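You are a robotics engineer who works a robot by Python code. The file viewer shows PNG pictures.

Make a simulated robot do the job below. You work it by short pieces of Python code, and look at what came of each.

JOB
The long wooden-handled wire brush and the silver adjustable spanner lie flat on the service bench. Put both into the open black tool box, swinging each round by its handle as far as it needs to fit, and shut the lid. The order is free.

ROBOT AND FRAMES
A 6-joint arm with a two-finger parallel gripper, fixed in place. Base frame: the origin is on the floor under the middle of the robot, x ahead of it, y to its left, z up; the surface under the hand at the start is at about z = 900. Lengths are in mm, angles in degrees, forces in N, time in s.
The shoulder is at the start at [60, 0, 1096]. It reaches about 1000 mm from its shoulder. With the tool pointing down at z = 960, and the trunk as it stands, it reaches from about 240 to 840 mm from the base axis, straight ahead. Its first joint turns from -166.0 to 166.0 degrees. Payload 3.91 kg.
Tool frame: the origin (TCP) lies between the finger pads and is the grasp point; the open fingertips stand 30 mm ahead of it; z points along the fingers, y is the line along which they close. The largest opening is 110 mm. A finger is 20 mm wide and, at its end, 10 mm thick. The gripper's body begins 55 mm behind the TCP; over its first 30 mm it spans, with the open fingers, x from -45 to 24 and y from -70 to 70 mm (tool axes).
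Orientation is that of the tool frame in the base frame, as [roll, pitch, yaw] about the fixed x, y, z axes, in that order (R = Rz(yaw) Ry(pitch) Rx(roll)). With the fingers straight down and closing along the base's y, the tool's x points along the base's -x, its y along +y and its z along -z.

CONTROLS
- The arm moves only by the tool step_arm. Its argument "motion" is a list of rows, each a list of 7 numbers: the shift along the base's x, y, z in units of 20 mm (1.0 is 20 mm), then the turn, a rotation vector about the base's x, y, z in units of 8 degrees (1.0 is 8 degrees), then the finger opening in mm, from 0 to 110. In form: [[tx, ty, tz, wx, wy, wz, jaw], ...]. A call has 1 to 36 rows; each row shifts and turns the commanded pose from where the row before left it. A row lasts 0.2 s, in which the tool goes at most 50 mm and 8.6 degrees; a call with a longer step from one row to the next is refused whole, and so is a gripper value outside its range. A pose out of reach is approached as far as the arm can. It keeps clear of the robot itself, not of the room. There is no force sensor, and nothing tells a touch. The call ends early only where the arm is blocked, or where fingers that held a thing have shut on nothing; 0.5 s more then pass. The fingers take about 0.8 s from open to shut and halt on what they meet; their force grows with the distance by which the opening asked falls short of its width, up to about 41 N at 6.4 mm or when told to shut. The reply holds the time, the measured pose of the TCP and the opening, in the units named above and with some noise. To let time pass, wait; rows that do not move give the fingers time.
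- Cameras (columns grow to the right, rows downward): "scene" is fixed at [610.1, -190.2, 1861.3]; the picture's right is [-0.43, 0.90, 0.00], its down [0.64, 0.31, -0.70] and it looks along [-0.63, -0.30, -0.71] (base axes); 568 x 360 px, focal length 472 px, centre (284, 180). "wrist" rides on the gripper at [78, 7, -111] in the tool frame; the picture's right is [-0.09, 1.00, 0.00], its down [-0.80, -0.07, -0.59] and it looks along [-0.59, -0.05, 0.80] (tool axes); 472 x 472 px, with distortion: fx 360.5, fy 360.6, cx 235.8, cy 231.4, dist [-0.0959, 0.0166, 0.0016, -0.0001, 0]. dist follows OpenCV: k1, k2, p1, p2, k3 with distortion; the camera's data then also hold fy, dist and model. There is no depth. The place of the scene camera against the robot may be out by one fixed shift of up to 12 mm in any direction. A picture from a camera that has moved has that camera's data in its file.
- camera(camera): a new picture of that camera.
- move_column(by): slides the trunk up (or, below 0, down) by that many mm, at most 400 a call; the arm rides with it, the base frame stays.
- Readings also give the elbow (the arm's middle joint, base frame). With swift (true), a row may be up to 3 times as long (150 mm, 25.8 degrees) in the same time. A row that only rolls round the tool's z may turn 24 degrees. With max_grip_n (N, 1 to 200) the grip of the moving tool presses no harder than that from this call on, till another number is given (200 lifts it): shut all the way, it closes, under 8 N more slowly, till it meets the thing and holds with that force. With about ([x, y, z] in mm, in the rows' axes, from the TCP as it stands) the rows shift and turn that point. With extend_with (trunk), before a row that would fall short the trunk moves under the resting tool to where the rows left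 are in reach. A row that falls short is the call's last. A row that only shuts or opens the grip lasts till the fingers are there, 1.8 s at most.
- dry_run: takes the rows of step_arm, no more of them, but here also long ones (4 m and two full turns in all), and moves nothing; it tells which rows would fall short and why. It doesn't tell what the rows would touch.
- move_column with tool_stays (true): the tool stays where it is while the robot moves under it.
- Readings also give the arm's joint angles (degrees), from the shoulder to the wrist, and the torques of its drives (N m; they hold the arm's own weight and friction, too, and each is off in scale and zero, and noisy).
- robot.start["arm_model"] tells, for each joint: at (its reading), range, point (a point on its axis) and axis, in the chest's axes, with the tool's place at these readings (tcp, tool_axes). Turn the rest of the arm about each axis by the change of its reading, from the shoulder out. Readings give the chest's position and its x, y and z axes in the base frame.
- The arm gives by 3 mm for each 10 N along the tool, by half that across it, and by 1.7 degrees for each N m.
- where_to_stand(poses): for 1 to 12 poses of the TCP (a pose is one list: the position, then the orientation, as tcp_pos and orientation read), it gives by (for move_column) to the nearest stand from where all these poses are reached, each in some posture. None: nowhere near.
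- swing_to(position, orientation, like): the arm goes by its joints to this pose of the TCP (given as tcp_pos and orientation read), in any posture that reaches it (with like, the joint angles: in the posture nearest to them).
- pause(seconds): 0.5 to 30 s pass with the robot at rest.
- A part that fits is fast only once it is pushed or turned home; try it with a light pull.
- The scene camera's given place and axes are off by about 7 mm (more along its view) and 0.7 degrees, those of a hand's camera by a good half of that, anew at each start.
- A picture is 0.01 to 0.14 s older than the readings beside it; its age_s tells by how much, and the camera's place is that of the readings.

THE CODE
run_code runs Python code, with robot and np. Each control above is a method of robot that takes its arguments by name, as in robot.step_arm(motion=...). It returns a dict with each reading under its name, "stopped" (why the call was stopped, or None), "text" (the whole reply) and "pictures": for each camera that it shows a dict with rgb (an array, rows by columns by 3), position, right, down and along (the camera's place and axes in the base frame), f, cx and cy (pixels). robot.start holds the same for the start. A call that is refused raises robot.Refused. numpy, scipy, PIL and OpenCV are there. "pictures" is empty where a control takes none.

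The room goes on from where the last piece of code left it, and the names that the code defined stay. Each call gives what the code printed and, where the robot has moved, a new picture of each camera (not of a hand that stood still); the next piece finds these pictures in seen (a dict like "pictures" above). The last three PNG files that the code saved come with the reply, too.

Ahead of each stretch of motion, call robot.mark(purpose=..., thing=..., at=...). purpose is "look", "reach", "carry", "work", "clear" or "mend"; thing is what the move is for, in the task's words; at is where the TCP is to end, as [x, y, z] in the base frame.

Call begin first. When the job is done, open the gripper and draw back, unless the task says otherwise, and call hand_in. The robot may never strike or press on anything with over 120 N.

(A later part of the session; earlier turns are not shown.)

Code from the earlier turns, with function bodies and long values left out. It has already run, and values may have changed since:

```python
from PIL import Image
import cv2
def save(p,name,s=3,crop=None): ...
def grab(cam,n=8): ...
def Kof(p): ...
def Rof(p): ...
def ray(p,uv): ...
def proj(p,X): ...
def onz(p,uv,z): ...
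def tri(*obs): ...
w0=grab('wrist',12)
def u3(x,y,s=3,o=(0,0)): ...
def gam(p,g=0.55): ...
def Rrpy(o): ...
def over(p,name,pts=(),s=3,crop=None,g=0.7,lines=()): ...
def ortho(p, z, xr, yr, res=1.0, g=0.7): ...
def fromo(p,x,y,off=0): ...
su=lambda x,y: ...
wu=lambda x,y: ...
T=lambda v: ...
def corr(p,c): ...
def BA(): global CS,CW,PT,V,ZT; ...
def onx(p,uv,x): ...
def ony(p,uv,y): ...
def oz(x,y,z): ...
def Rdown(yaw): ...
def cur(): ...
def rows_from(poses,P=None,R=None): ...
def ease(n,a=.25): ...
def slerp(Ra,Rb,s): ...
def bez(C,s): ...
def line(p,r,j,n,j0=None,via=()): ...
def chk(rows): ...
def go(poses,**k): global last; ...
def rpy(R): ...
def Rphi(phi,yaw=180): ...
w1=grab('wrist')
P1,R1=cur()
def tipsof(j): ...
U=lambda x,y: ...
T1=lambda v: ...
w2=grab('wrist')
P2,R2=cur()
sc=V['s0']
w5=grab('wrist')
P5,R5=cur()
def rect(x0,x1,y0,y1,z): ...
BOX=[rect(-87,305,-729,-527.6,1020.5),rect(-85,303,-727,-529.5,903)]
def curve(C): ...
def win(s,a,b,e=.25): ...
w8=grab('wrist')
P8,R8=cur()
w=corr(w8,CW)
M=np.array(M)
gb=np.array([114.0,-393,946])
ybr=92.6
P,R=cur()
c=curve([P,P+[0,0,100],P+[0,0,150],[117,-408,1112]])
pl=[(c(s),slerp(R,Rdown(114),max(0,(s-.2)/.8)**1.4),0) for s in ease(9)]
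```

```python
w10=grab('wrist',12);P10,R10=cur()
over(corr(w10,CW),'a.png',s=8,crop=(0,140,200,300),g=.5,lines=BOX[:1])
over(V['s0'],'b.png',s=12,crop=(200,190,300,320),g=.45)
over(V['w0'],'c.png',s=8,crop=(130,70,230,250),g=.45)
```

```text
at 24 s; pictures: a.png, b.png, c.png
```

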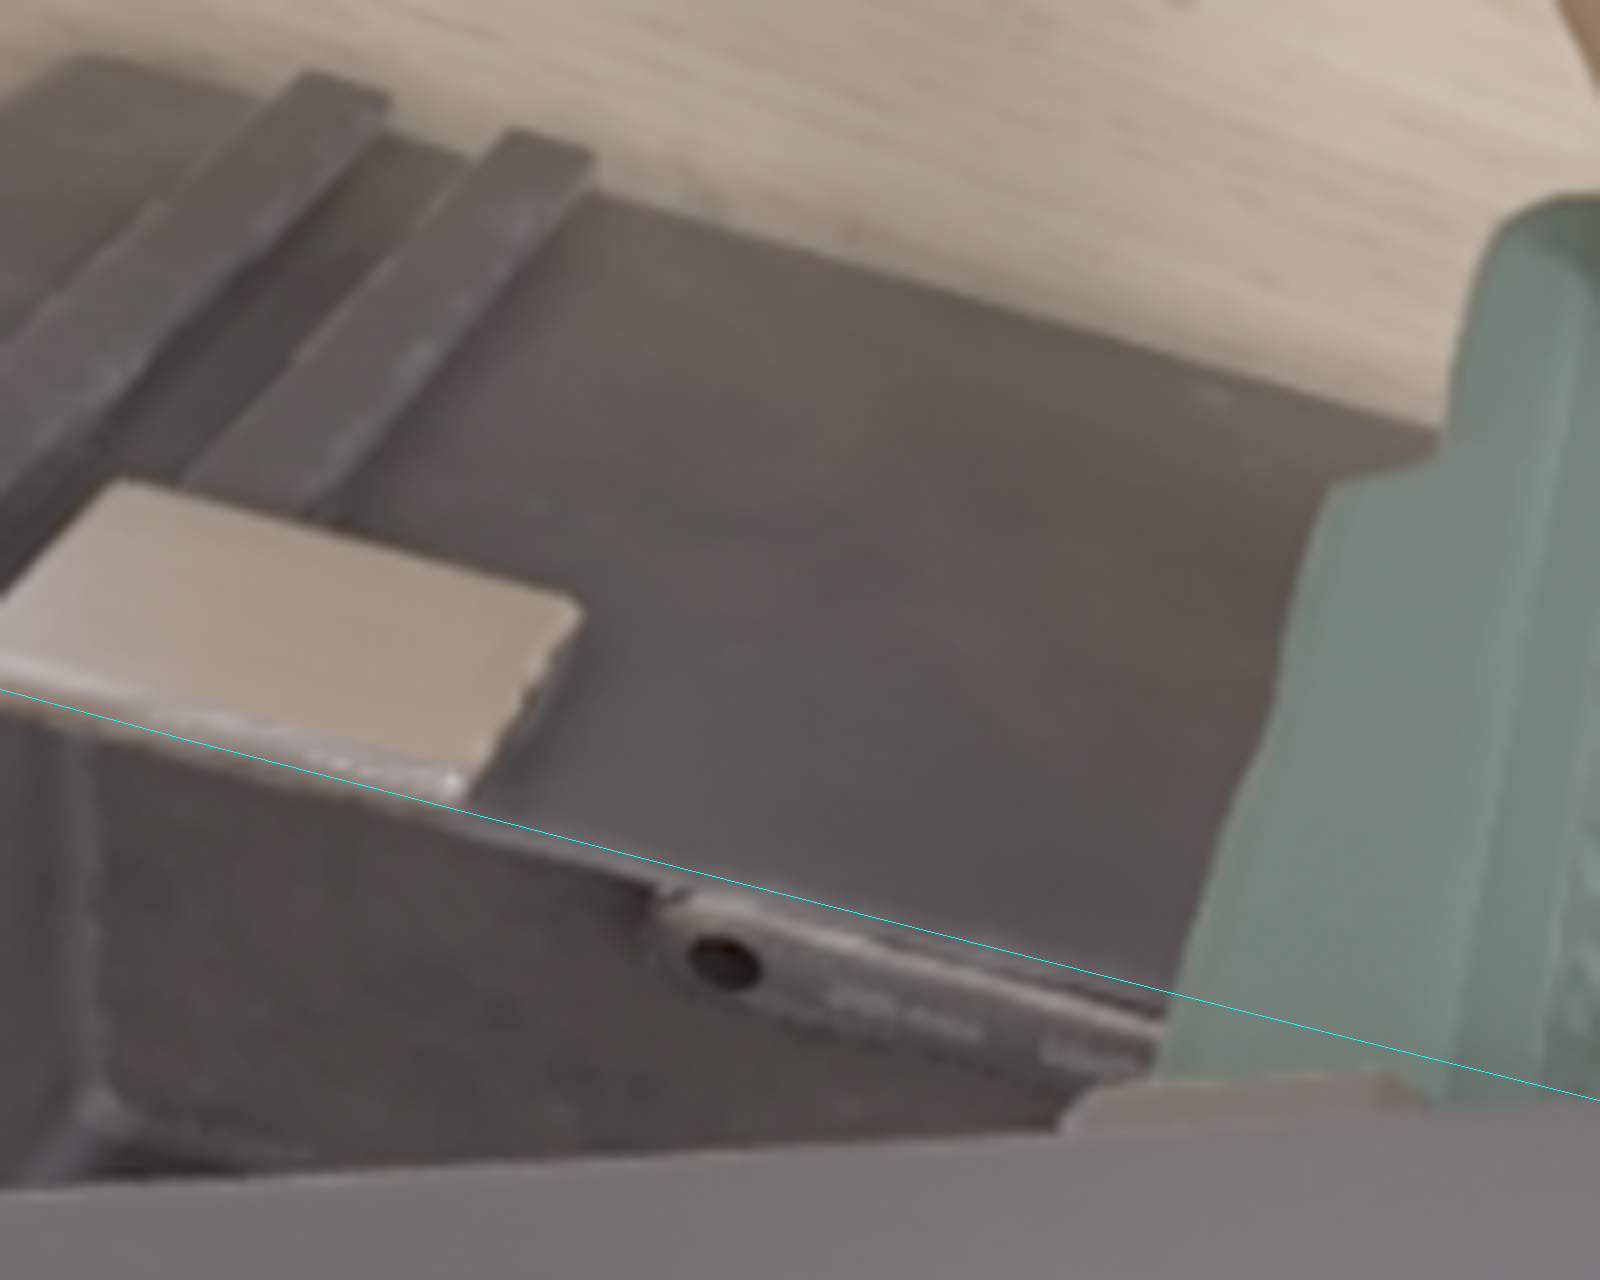

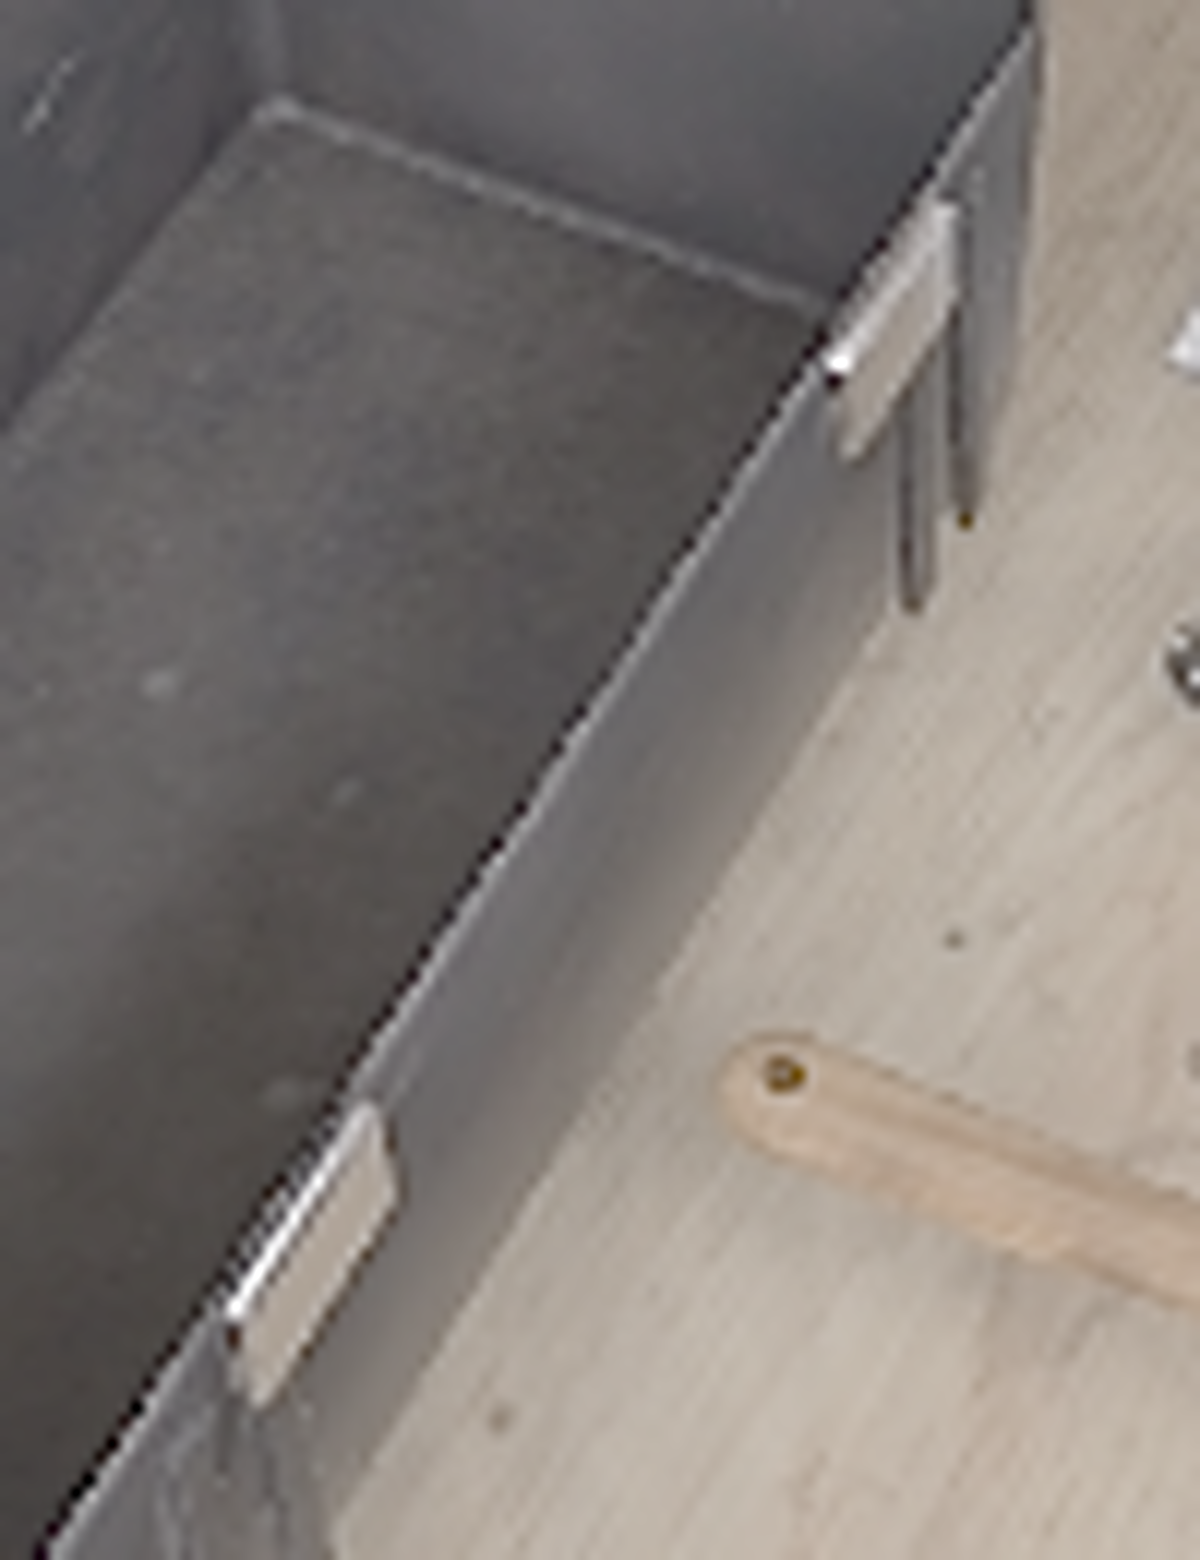

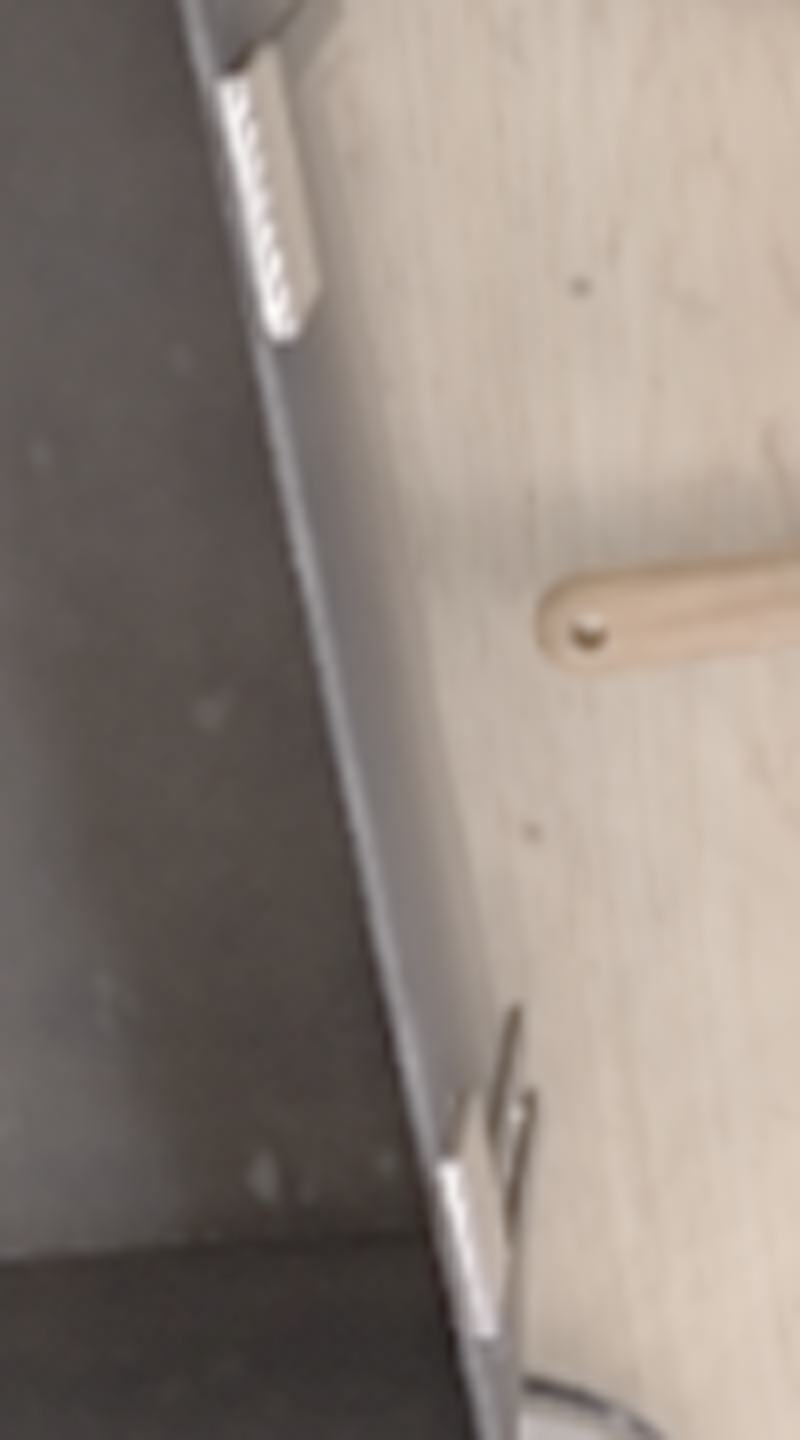

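```python
P,R=cur()
c=curve([P,[122,-520,1128],[130,-607,1135],[130,-607,1100],[130,-607,1030]])
pl=[(c(s),slerp(R,Rdown(180),np.sin(min(1,s/.8)*np.pi/2)),0) for s in ease(17,.2)]
print(np.array([[*p[0],rpy(p[1])[2]] for p in pl]));chk(rows_from(pl));print(robot.dry_run(motion=rows_from(pl))['text'])
```

```text
[[ 115.6 -413.  1113.1  116.3]
 [ 116.3 -424.6 1114.7  122. ]
 [ 117.3 -441.1 1116.8  129.9]
 [ 118.5 -459.3 1118.9  138.4]
 [ 119.8 -477.5 1120.8  146.4]
 [ 121.1 -495.7 1122.2  153.9]
 [ 122.5 -514.  1123.1  160.6]
 [ 123.8 -532.3 1123.1  166.4]
 [ 125.3 -550.5 1121.7  171.3]
 [ 126.7 -568.4 1118.   175.2]
 [ 128.1 -584.9 1110.4  178. ]
 [ 129.2 -597.4 1097.2  179.6]
 [ 129.7 -603.9 1080.1  180. ]
 [ 129.9 -606.3 1062.   180. ]
 [ 130.  -606.9 1045.5  180. ]
 [ 130.  -607.  1034.   180. ]
 [ 130.  -607.  1030.   180. ]]
17 rows; max step 18.3 max turn 8.4
every row is in reach
at 24 s; pictures: scene, wrist
```

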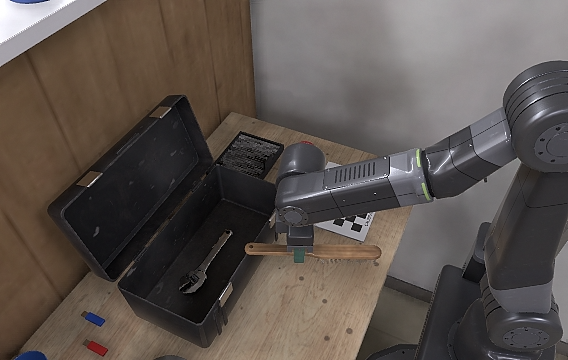

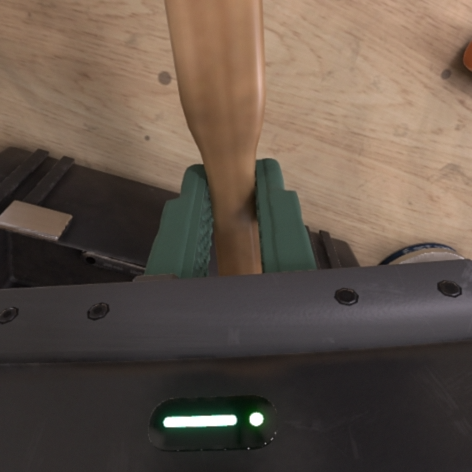

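```python
go(pl)
w11=grab('wrist');s11=grab('scene');P11,R11=cur()
over(corr(w11,CW),'a.png',s=3,g=.5,lines=BOX,crop=(0,0,472,300))
over(corr(s11,CS),'b.png',P11+tipsof(18)@R11.T,5,(30,60,330,360),g=.55,lines=BOX[:1])
```

```text
17 rows; max step 18.3 max turn 8.4
time_s: 28.1
tcp_pos: [130.2, -605.8, 1030.5]
orientation: [-179.9, 0.3, -180.0]
finger_gap: 18.4
joint angles: [77.2, 48.6, 0.0, 63.5, 0.2, 67.7, -77.3]
joint torques: [1.17, -25.26, -0.13, -6.23, -0.89, 0.08, 0.14]
elbow: [124.5, -281.6, 1422.3]
joints allow a turn about the tool's z of: [250.0, -90.0]
trunk travel left (down, up): [-511.0, 29.0]
chest position: [-0.4, -2.9, 1095.5]
chest axes: [[1.0, 0.0, 0.0001], [0.0, 1.0, 0.0023], [-0.0001, -0.0023, 1.0]]
at 28 s; pictures: scene, wrist, a.png, b.png
```

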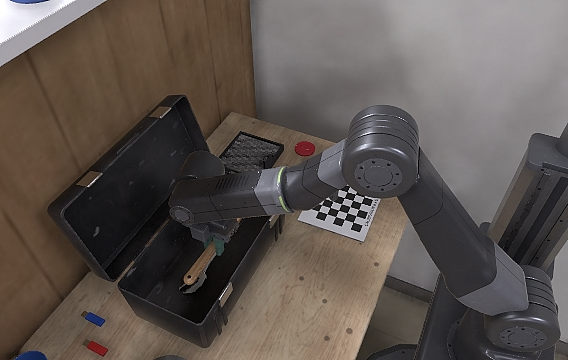

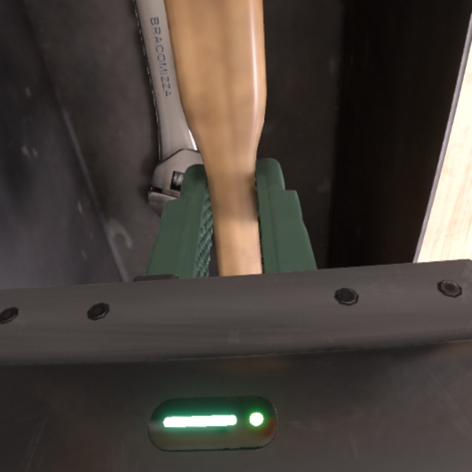

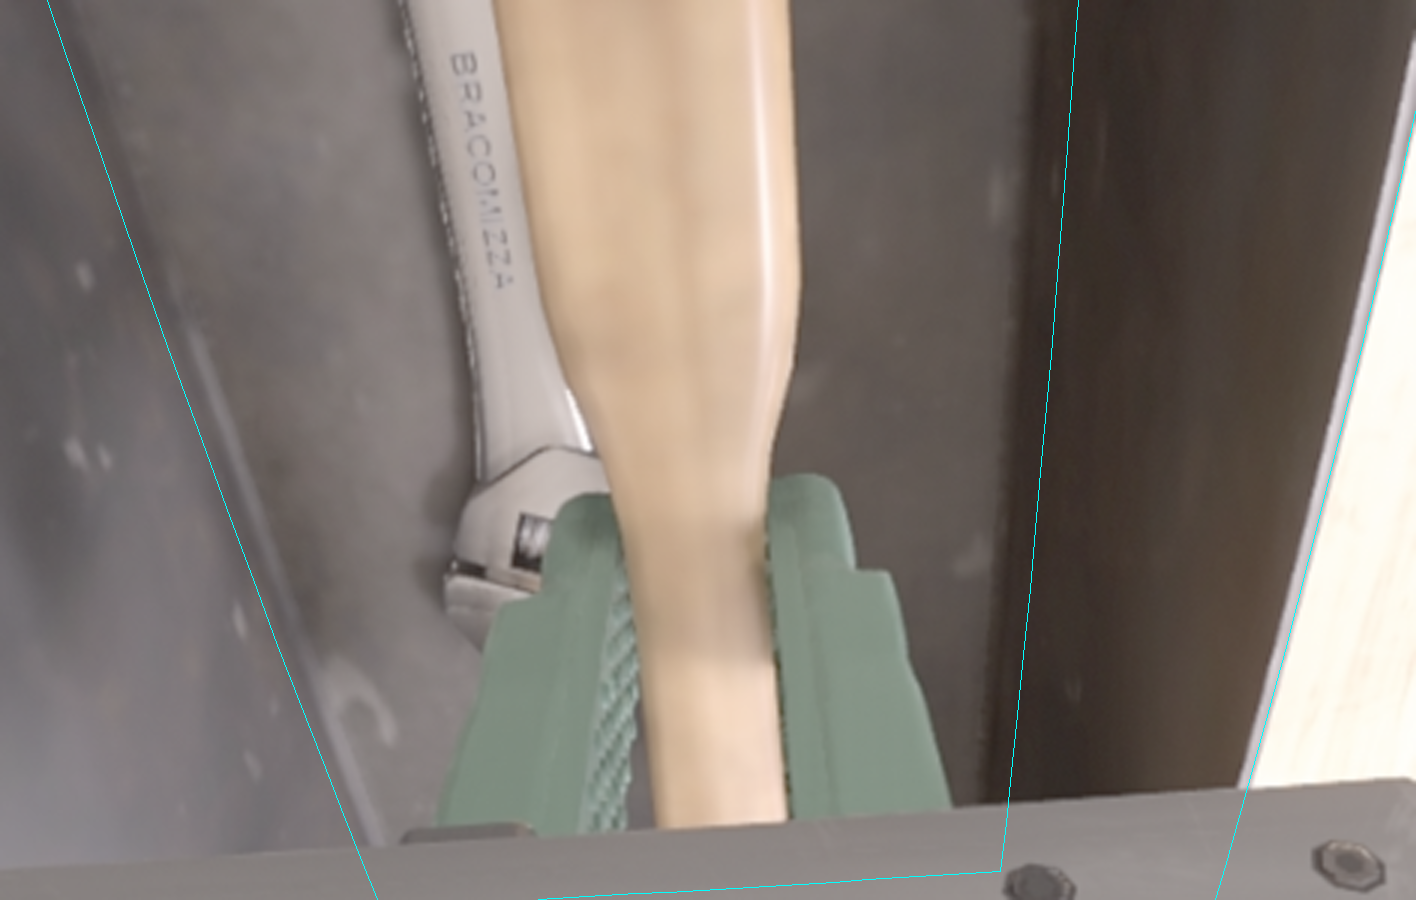

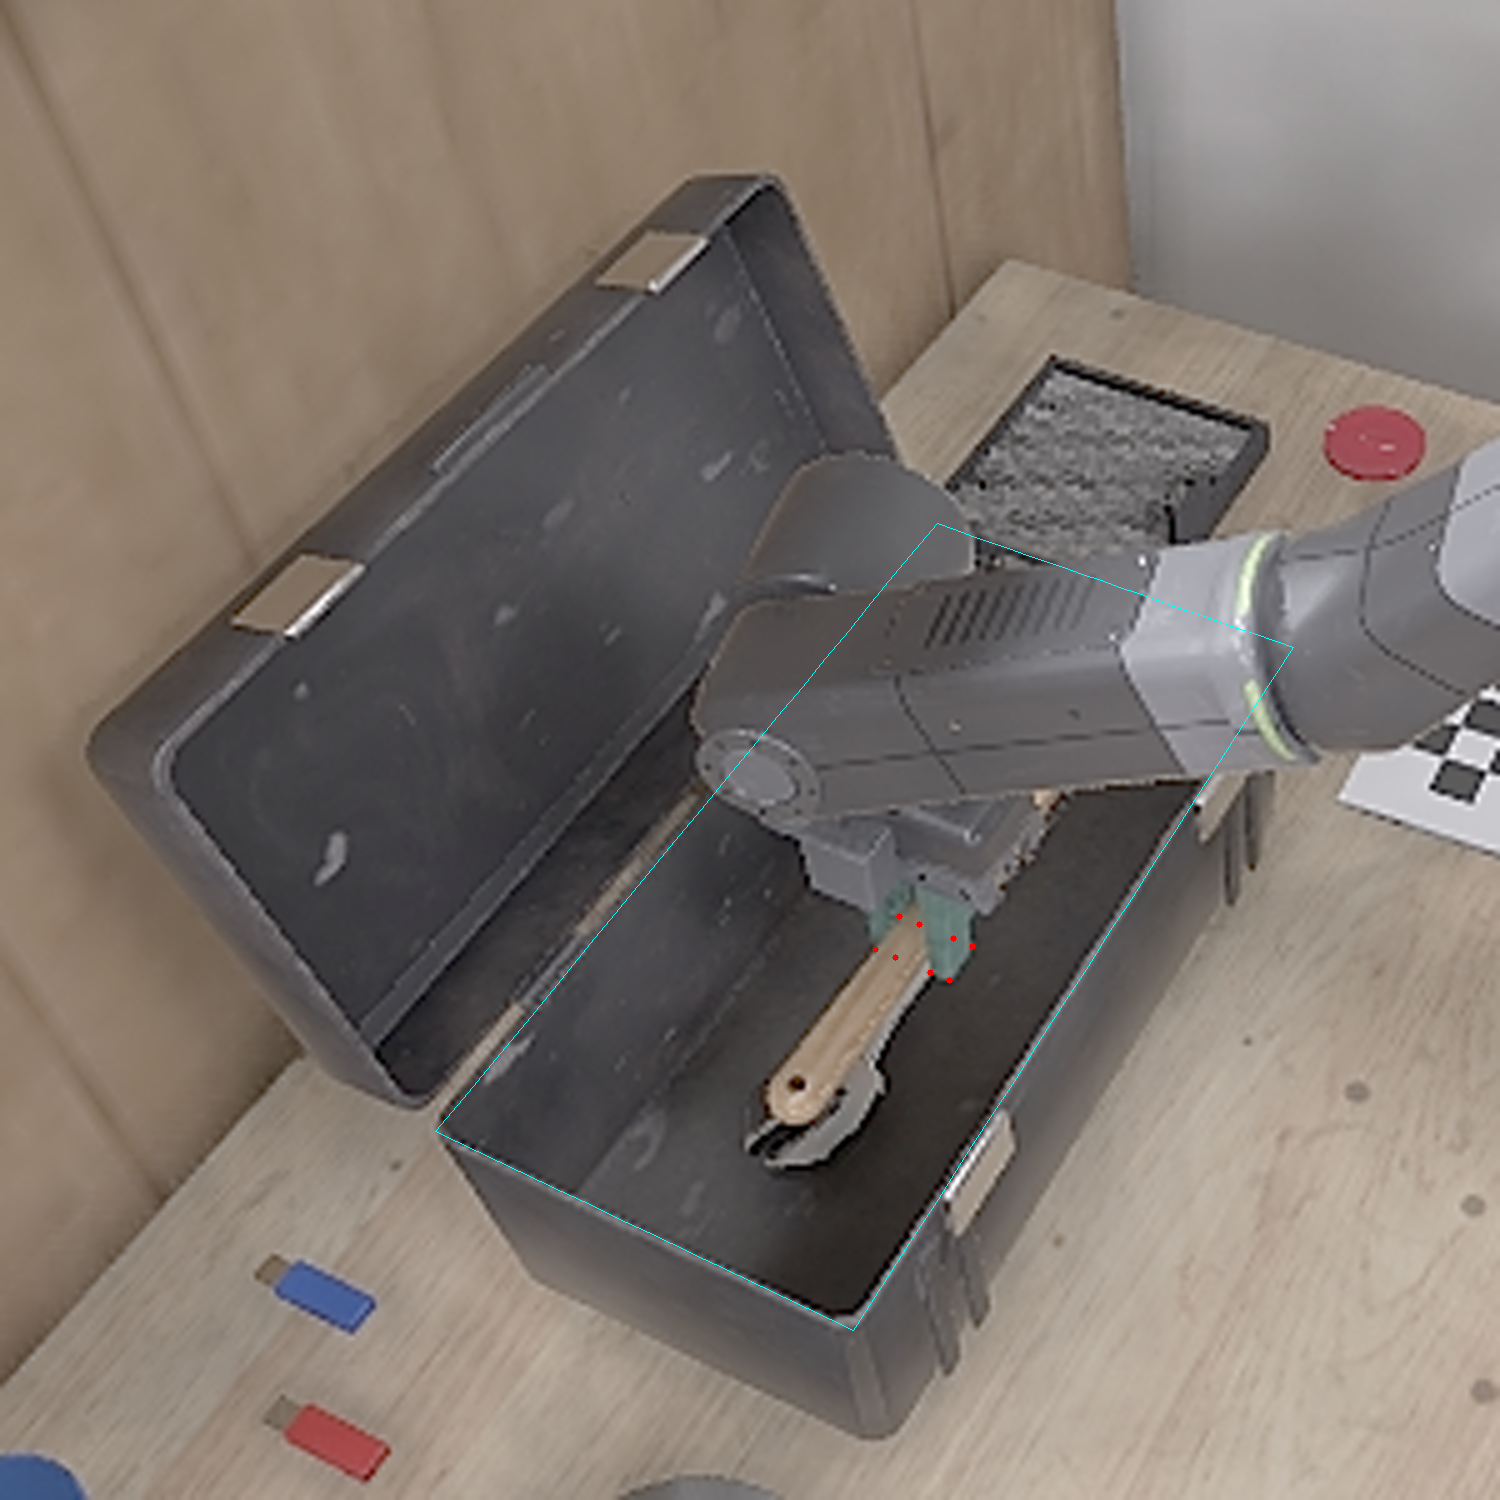

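```python
go(line([130,-607,950.5],Rdown(180),0,6))
w12=grab('wrist')
Image.fromarray(cv2.resize(np.hstack([gam(w11,.5)[:300,90:380],gam(w12,.5)[:300,90:380]]),None,fx=3,fy=3,interpolation=cv2.INTER_CUBIC)).save('a.png')
```

```text
6 rows; max step 16.3 max turn 0.1
time_s: 29.8
tcp_pos: [129.3, -608.2, 949.6]
orientation: [179.8, -0.4, 180.0]
finger_gap: 18.4
joint angles: [77.2, 54.9, 0.0, 66.0, -0.3, 59.3, -77.0]
joint torques: [1.09, -27.03, 0.11, -5.97, -0.91, 0.29, 0.15]
elbow: [131.8, -313.4, 1384.2]
joints allow a turn about the tool's z of: [250.0, -90.0]
trunk travel left (down, up): [-511.0, 29.0]
chest position: [-0.4, -3.0, 1095.5]
chest axes: [[1.0, 0.0, 0.0001], [0.0, 1.0, 0.0024], [-0.0001, -0.0024, 1.0]]
at 30 s; pictures: scene, wrist, a.png
```

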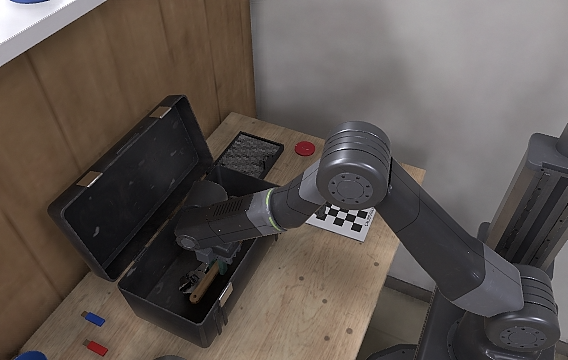

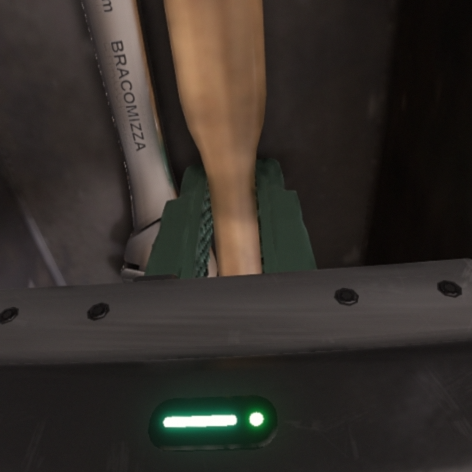

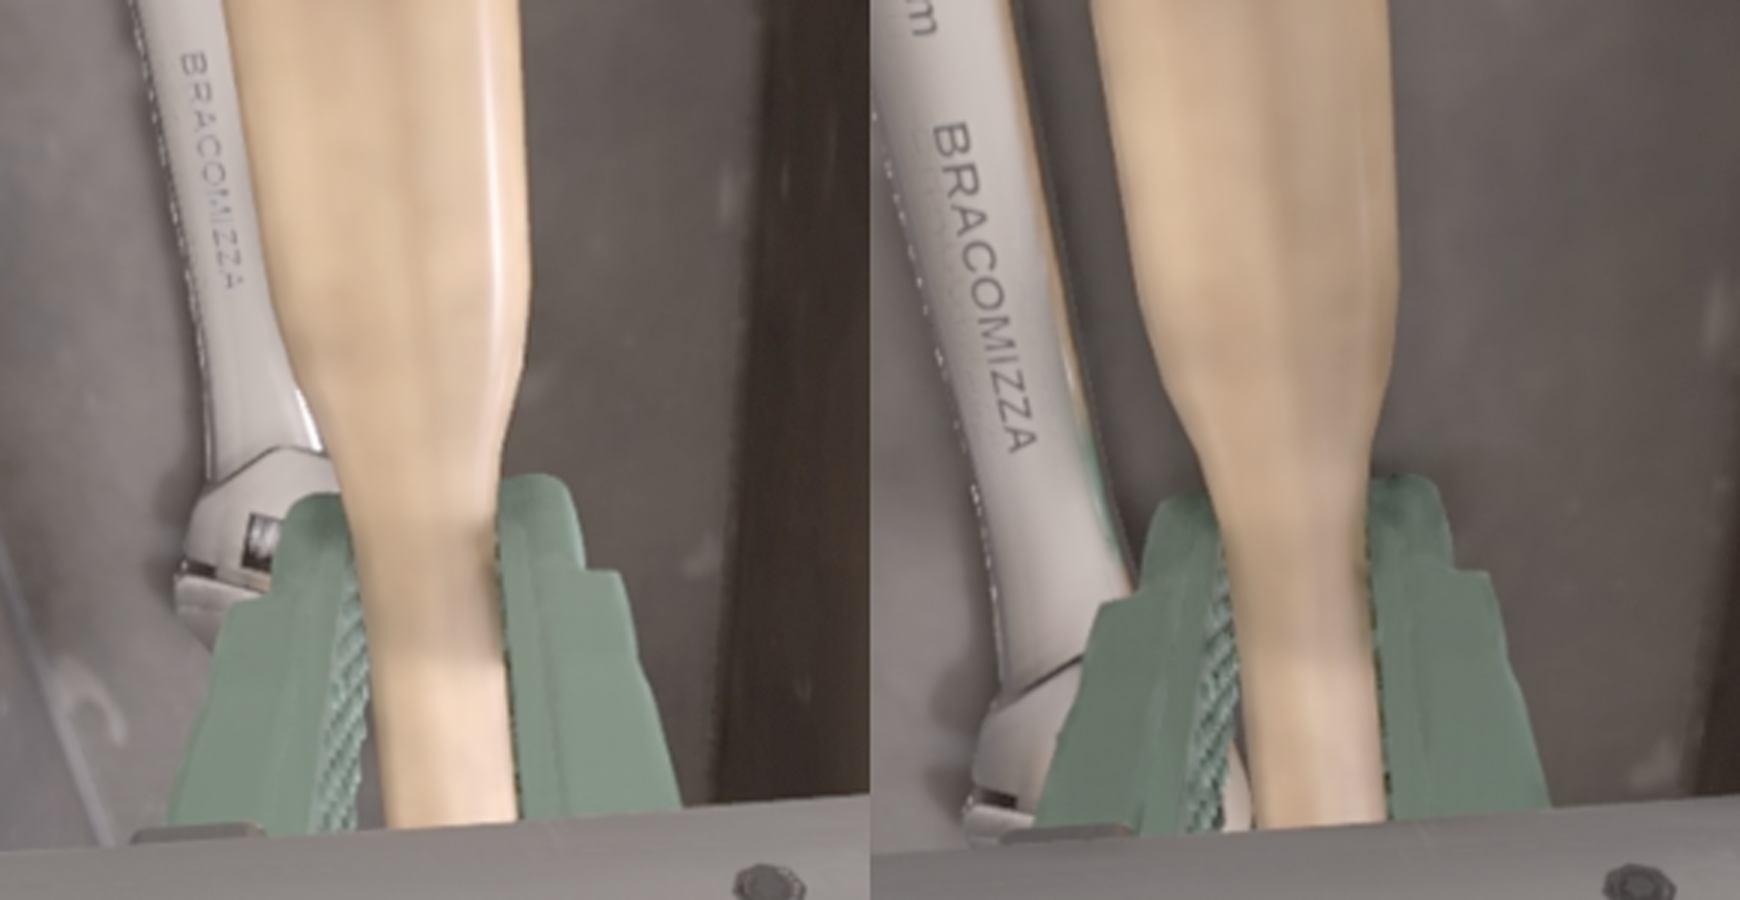

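```python
robot.mark(purpose='clear',thing='wooden-handled wire brush',at=[129,-608,950])
P,R=cur();go([(P,R,38)])
H=np.array([-735.5,1020.7])
for n,u,x in [('latch+ a',(292,535),242),('latch- a',(655,192),20),('latch+ a back',(235,520),242),('latch- a back',(598,182),20),('lid +x rim',(190,735),304.5),('lid +x rim low',(385,985),304.5),('lid +x rim corner',(160,665),301),('lid +x top corner',(88,645),297),('lid +x top low',(320,975),300),('lid -x rim',(795,125),-87),('lid -x rim low',(915,395),-87),('lid -x corner',(770,78),-84),('lid -x top',(690,78),-78)]:
    X=onx(sc,su(*u),x); d=X[1:]-H; print(n,X,np.linalg.norm(d).round(1),np.degrees(np.arctan2(d[1],d[0])).round(1))
def lidpt(x,r,n,th):
    t=np.radians(th);return np.array([x,H[0]+r*np.cos(t)-n*np.sin(t),H[1]+r*np.sin(t)+n*np.cos(t)])
def lidlines(th,D=48,rt=222):
    q=lambda x0,x1,r0,r1,n:[lidpt(x,r,n,th) for x,r in [(x0,r0),(x1,r0),(x1,r1),(x0,r1),(x0,r0)]]
    return [q(-87,304.5,6.5,208,0),q(-85,302.5,8,207,D),q(69,149,209,rt,6)]
over(sc,'a.png',s=7,crop=(30,85,240,295),g=.5,lines=lidlines(105))
print('bench back',onz(sc,su(1010,160),ZT),onz(sc,su(100,1180),ZT))
```

```text
1 rows; max step 0.0 max turn 0.0
time_s: 30.6
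tcp_pos: [131.1, -608.7, 949.8]
orientation: [179.7, -0.4, 180.0]
finger_gap: 37.6
joint angles: [77.2, 55.0, 0.0, 65.8, -0.3, 59.5, -77.0]
joint torques: [1.34, -25.21, 0.1, -5.74, -0.76, 0.27, 0.1]
elbow: [131.5, -314.0, 1385.3]
joints allow a turn about the tool's z of: [250.0, -90.0]
trunk travel left (down, up): [-511.0, 29.0]
chest position: [-0.4, -2.9, 1095.5]
chest axes: [[1.0, 0.0, 0.0001], [0.0, 1.0, 0.0023], [-0.0001, -0.0023, 1.0]]
latch+ a [ 242.  -775.4 1235.1] 218.1 100.5
latch- a [  20.  -775.8 1232.7] 215.8 100.8
latch+ a back [ 242.  -804.7 1229.8] 220.2 108.3
latch- a back [  20.  -806.8 1227.5] 218.8 109.0
lid +x rim [ 304.5 -788.9 1182.1] 170.0 108.3
lid +x rim low [ 304.5 -748.  1041.4] 24.2 121.1
lid +x rim corner [ 301.  -790.5 1217.4] 204.3 105.6
lid +x top corner [ 297.  -837.1 1200.6] 206.7 119.5
lid +x top low [ 300.  -798.5 1008.3] 64.2 -168.9
lid -x rim [ -87.  -783.8 1191.8] 177.8 105.8
lid -x rim low [ -87.  -739.7 1036.1] 16.0 105.4
lid -x corner [ -84.  -790.6 1218.4] 205.2 105.6
lid -x top [ -78.  -832.7 1209.3] 212.2 117.3
bench back [-422.2 -892.3  898.2] [ 384.7 -892.4  898.2]
at 31 s; pictures: scene, wrist, a.png
```

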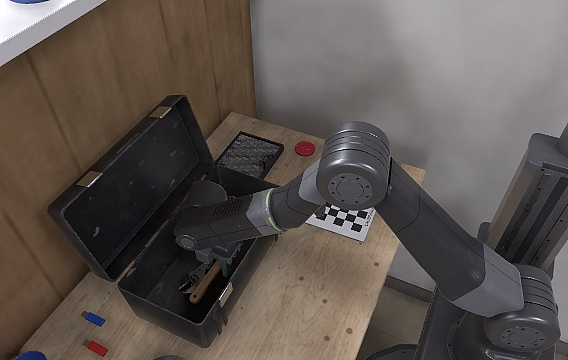

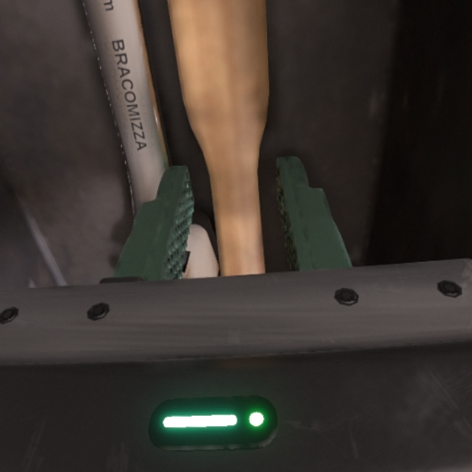

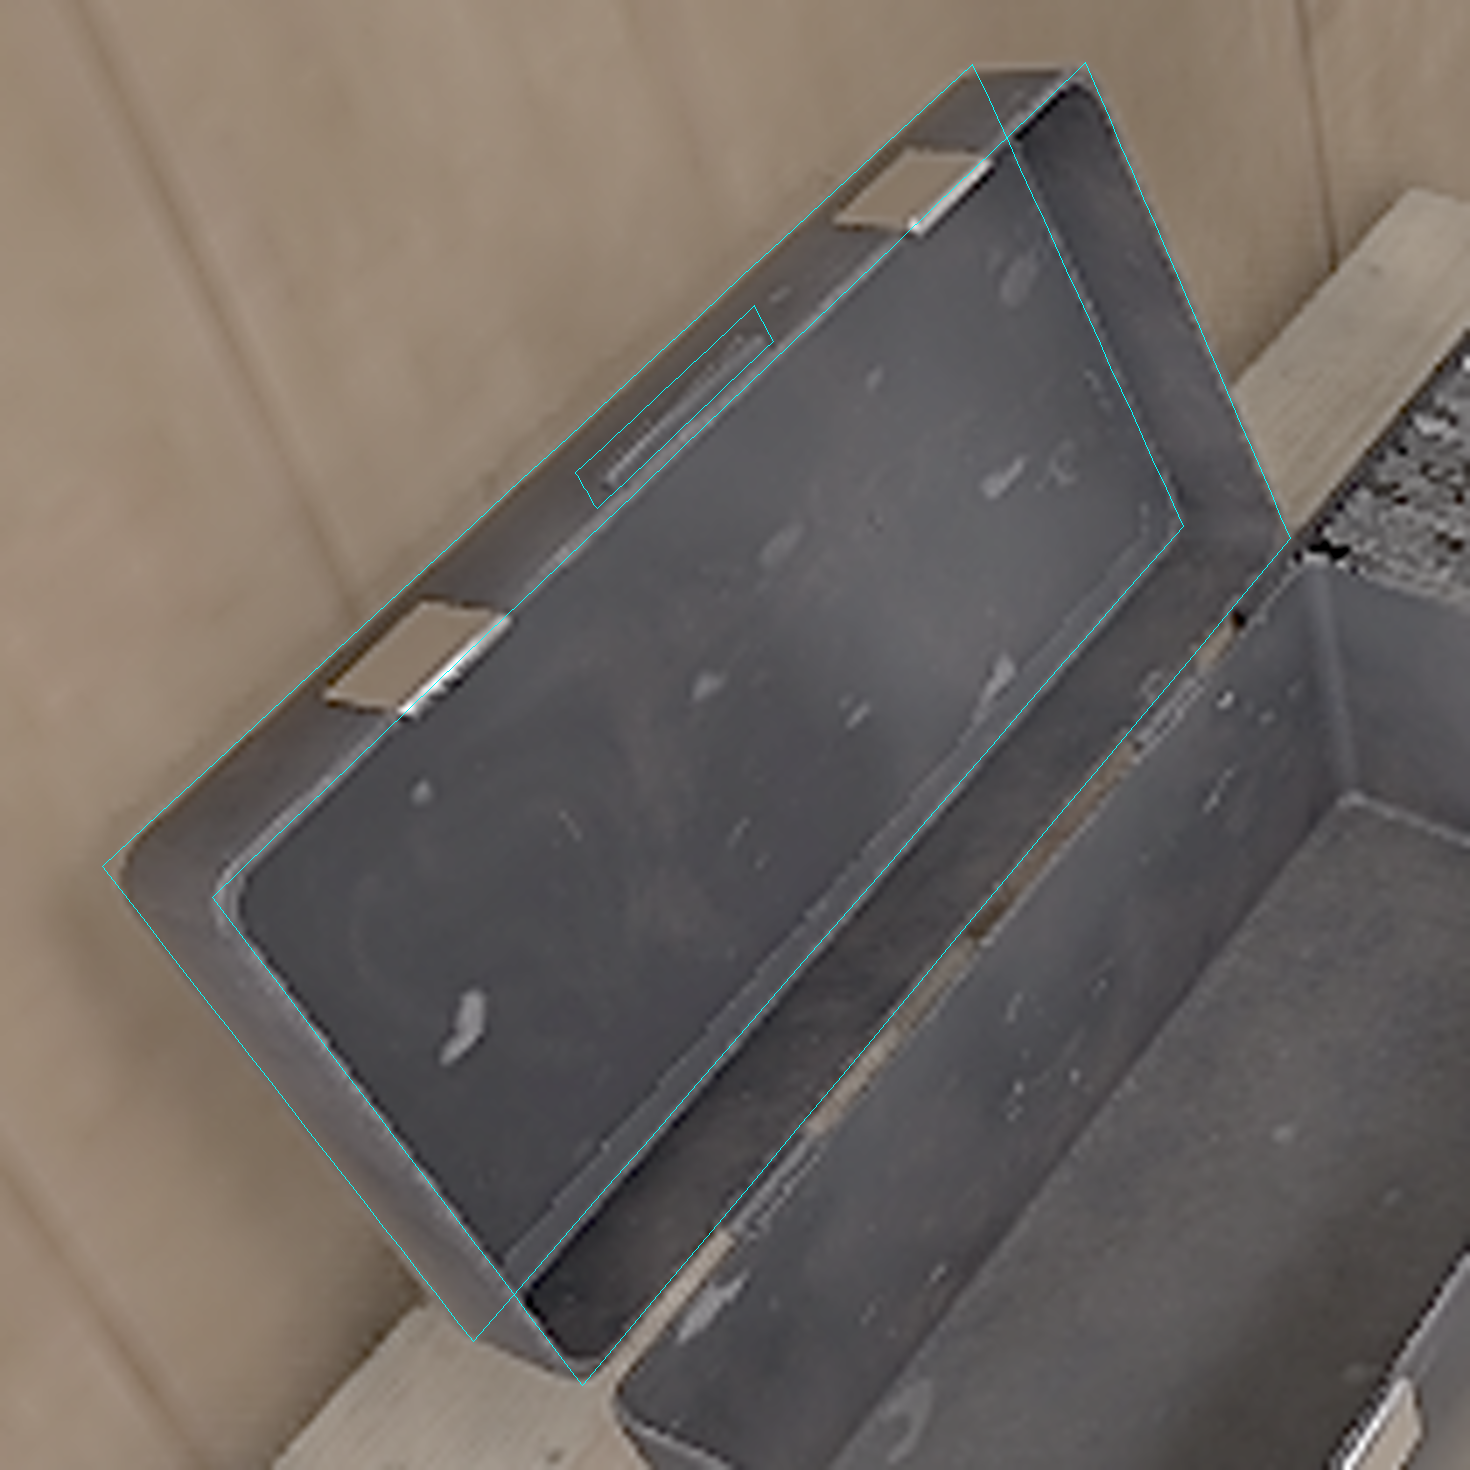

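```python
def uv_(phi): f=np.radians(phi);return np.array([np.cos(f),np.sin(f)]),np.array([-np.sin(f),np.cos(f)])
def tcp_far(tip,phi,j): u,v=uv_(phi);return np.array(tip)-j/2*v+30*u
XL=109
P,R=cur()
for phi in (55,60,65,70,75):
    pl=[(P+[0,0,150],R,40)]+[(np.r_[XL,tcp_far(t,phi,110)],Rphi(phi),110) for t in [(-760,1250),(-800,1248),(-845,1222),(-850,1195)]]
    print(phi,[p[0] for p in pl[2:]],robot.dry_run(motion=rows_from(pl))['text'])
```

```text
55 [array([ 109. , -737.7, 1241. ]), array([ 109. , -782.7, 1215. ]), array([ 109. , -787.7, 1188. ])] every row is in reach
60 [array([ 109. , -737.4, 1246.5]), array([ 109. , -782.4, 1220.5]), array([ 109. , -787.4, 1193.5])] every row is in reach
65 [array([ 109. , -737.5, 1251.9]), array([ 109. , -782.5, 1225.9]), array([ 109. , -787.5, 1198.9])] every row is in reach
70 [array([ 109. , -738.1, 1257.4]), array([ 109. , -783.1, 1231.4]), array([ 109. , -788.1, 1204.4])] every row is in reach
75 [array([ 109. , -739.1, 1262.7]), array([ 109. , -784.1, 1236.7]), array([ 109. , -789.1, 1209.7])] would fall short: row 4, 5 (row 4: joint 3 at its end (1 is at the shoulder); short by 23.0 mm and 0.0 degrees; no clear posture reaches the last pose from here; it does with the tool turned by [-30.0, 0.0, 0.0] degrees about the base axes; with extend_with the robot looks for a place from which the rows are in reach)
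at 31 s; pictures: scene, wrist
```

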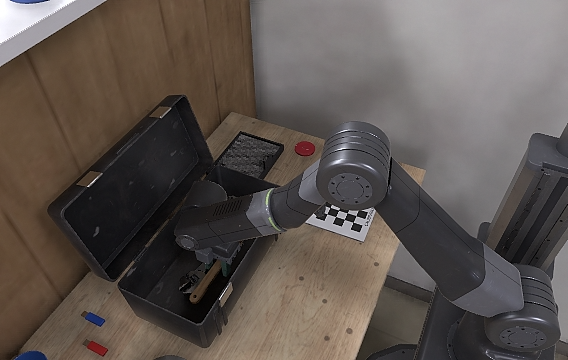

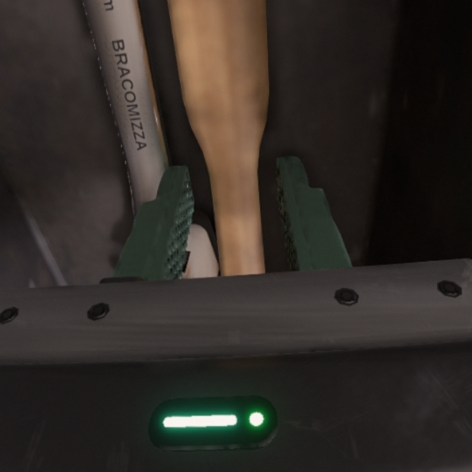

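```python
P,R=cur();Pe=np.r_[XL,tcp_far((-785,1250),65,110)]
c=curve([P,P+[0,0,130],[120,-612,1200],[XL,-650,1262],Pe])
pl=[(c(s),slerp(R,Rphi(65),win(s,.25,1)),38+72*win(s,.33,.85)) for s in ease(15,.22)]
print(np.array([[*p[0],p[2],*(p[0]+p[1]@[0,-p[2]/2-10,30])[1:]] for p in pl]));print(robot.dry_run(motion=rows_from(pl))['text'])
robot.mark(purpose='reach',thing='lid of the tool box',at=[109,-785,1197])
go(pl)
w13=grab('wrist');s13=grab('scene');P13,R13=cur()
over(corr(w13,CW),'a.png',s=3,g=.5,lines=lidlines(105),crop=(0,0,472,300))
over(corr(s13,CS),'b.png',P13+tipsof(110)@R13.T,4,(0,0,330,360),g=.55)
```

```text
[[ 131.1 -608.7  956.8   38.  -637.5  926.6]
 [ 130.9 -608.8  975.7   38.  -637.6  945.5]
 [ 130.4 -609.  1002.3   38.  -637.9  972.1]
 [ 129.6 -609.7 1031.1   38.  -638.6 1000.9]
 [ 128.3 -610.9 1059.9   38.  -640.1 1030. ]
 [ 126.7 -613.  1088.6   40.8 -644.6 1059.9]
 [ 124.8 -616.1 1117.2   52.4 -655.1 1090.9]
 [ 122.6 -620.7 1145.6   65.8 -667.8 1122.6]
 [ 120.  -627.5 1173.5   79.3 -682.3 1154.6]
 [ 117.1 -637.4 1200.4   92.7 -699.7 1186.5]
 [ 114.1 -652.  1225.   105.3 -720.9 1216.7]
 [ 111.3 -673.  1244.2  110.  -744.5 1240.7]
 [ 109.5 -697.6 1253.4  110.  -769.2 1252.7]
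 [ 109.  -716.  1254.5  110.  -787.6 1254.7]
 [ 109.  -722.5 1253.9  110.  -794.1 1254.2]]
every row is in reach
15 rows; max step 28.8 max turn 3.3
time_s: 34.1
tcp_pos: [107.8, -722.1, 1253.9]
orientation: [-155.2, 0.2, -179.9]
finger_gap: 109.4
joint angles: [79.9, 45.0, 0.0, 36.9, -4.1, 73.6, -79.6]
joint torques: [0.78, -25.46, 0.69, -7.66, -0.96, -0.34, 0.19]
elbow: [107.2, -266.9, 1437.6]
joints allow a turn about the tool's z of: [250.0, -90.0]
trunk travel left (down, up): [-511.0, 29.0]
chest position: [-0.6, -2.8, 1095.5]
chest axes: [[1.0, 0.0, 0.0002], [0.0, 1.0, 0.0022], [-0.0002, -0.0022, 1.0]]
at 34 s; pictures: scene, wrist, a.png, b.png
```

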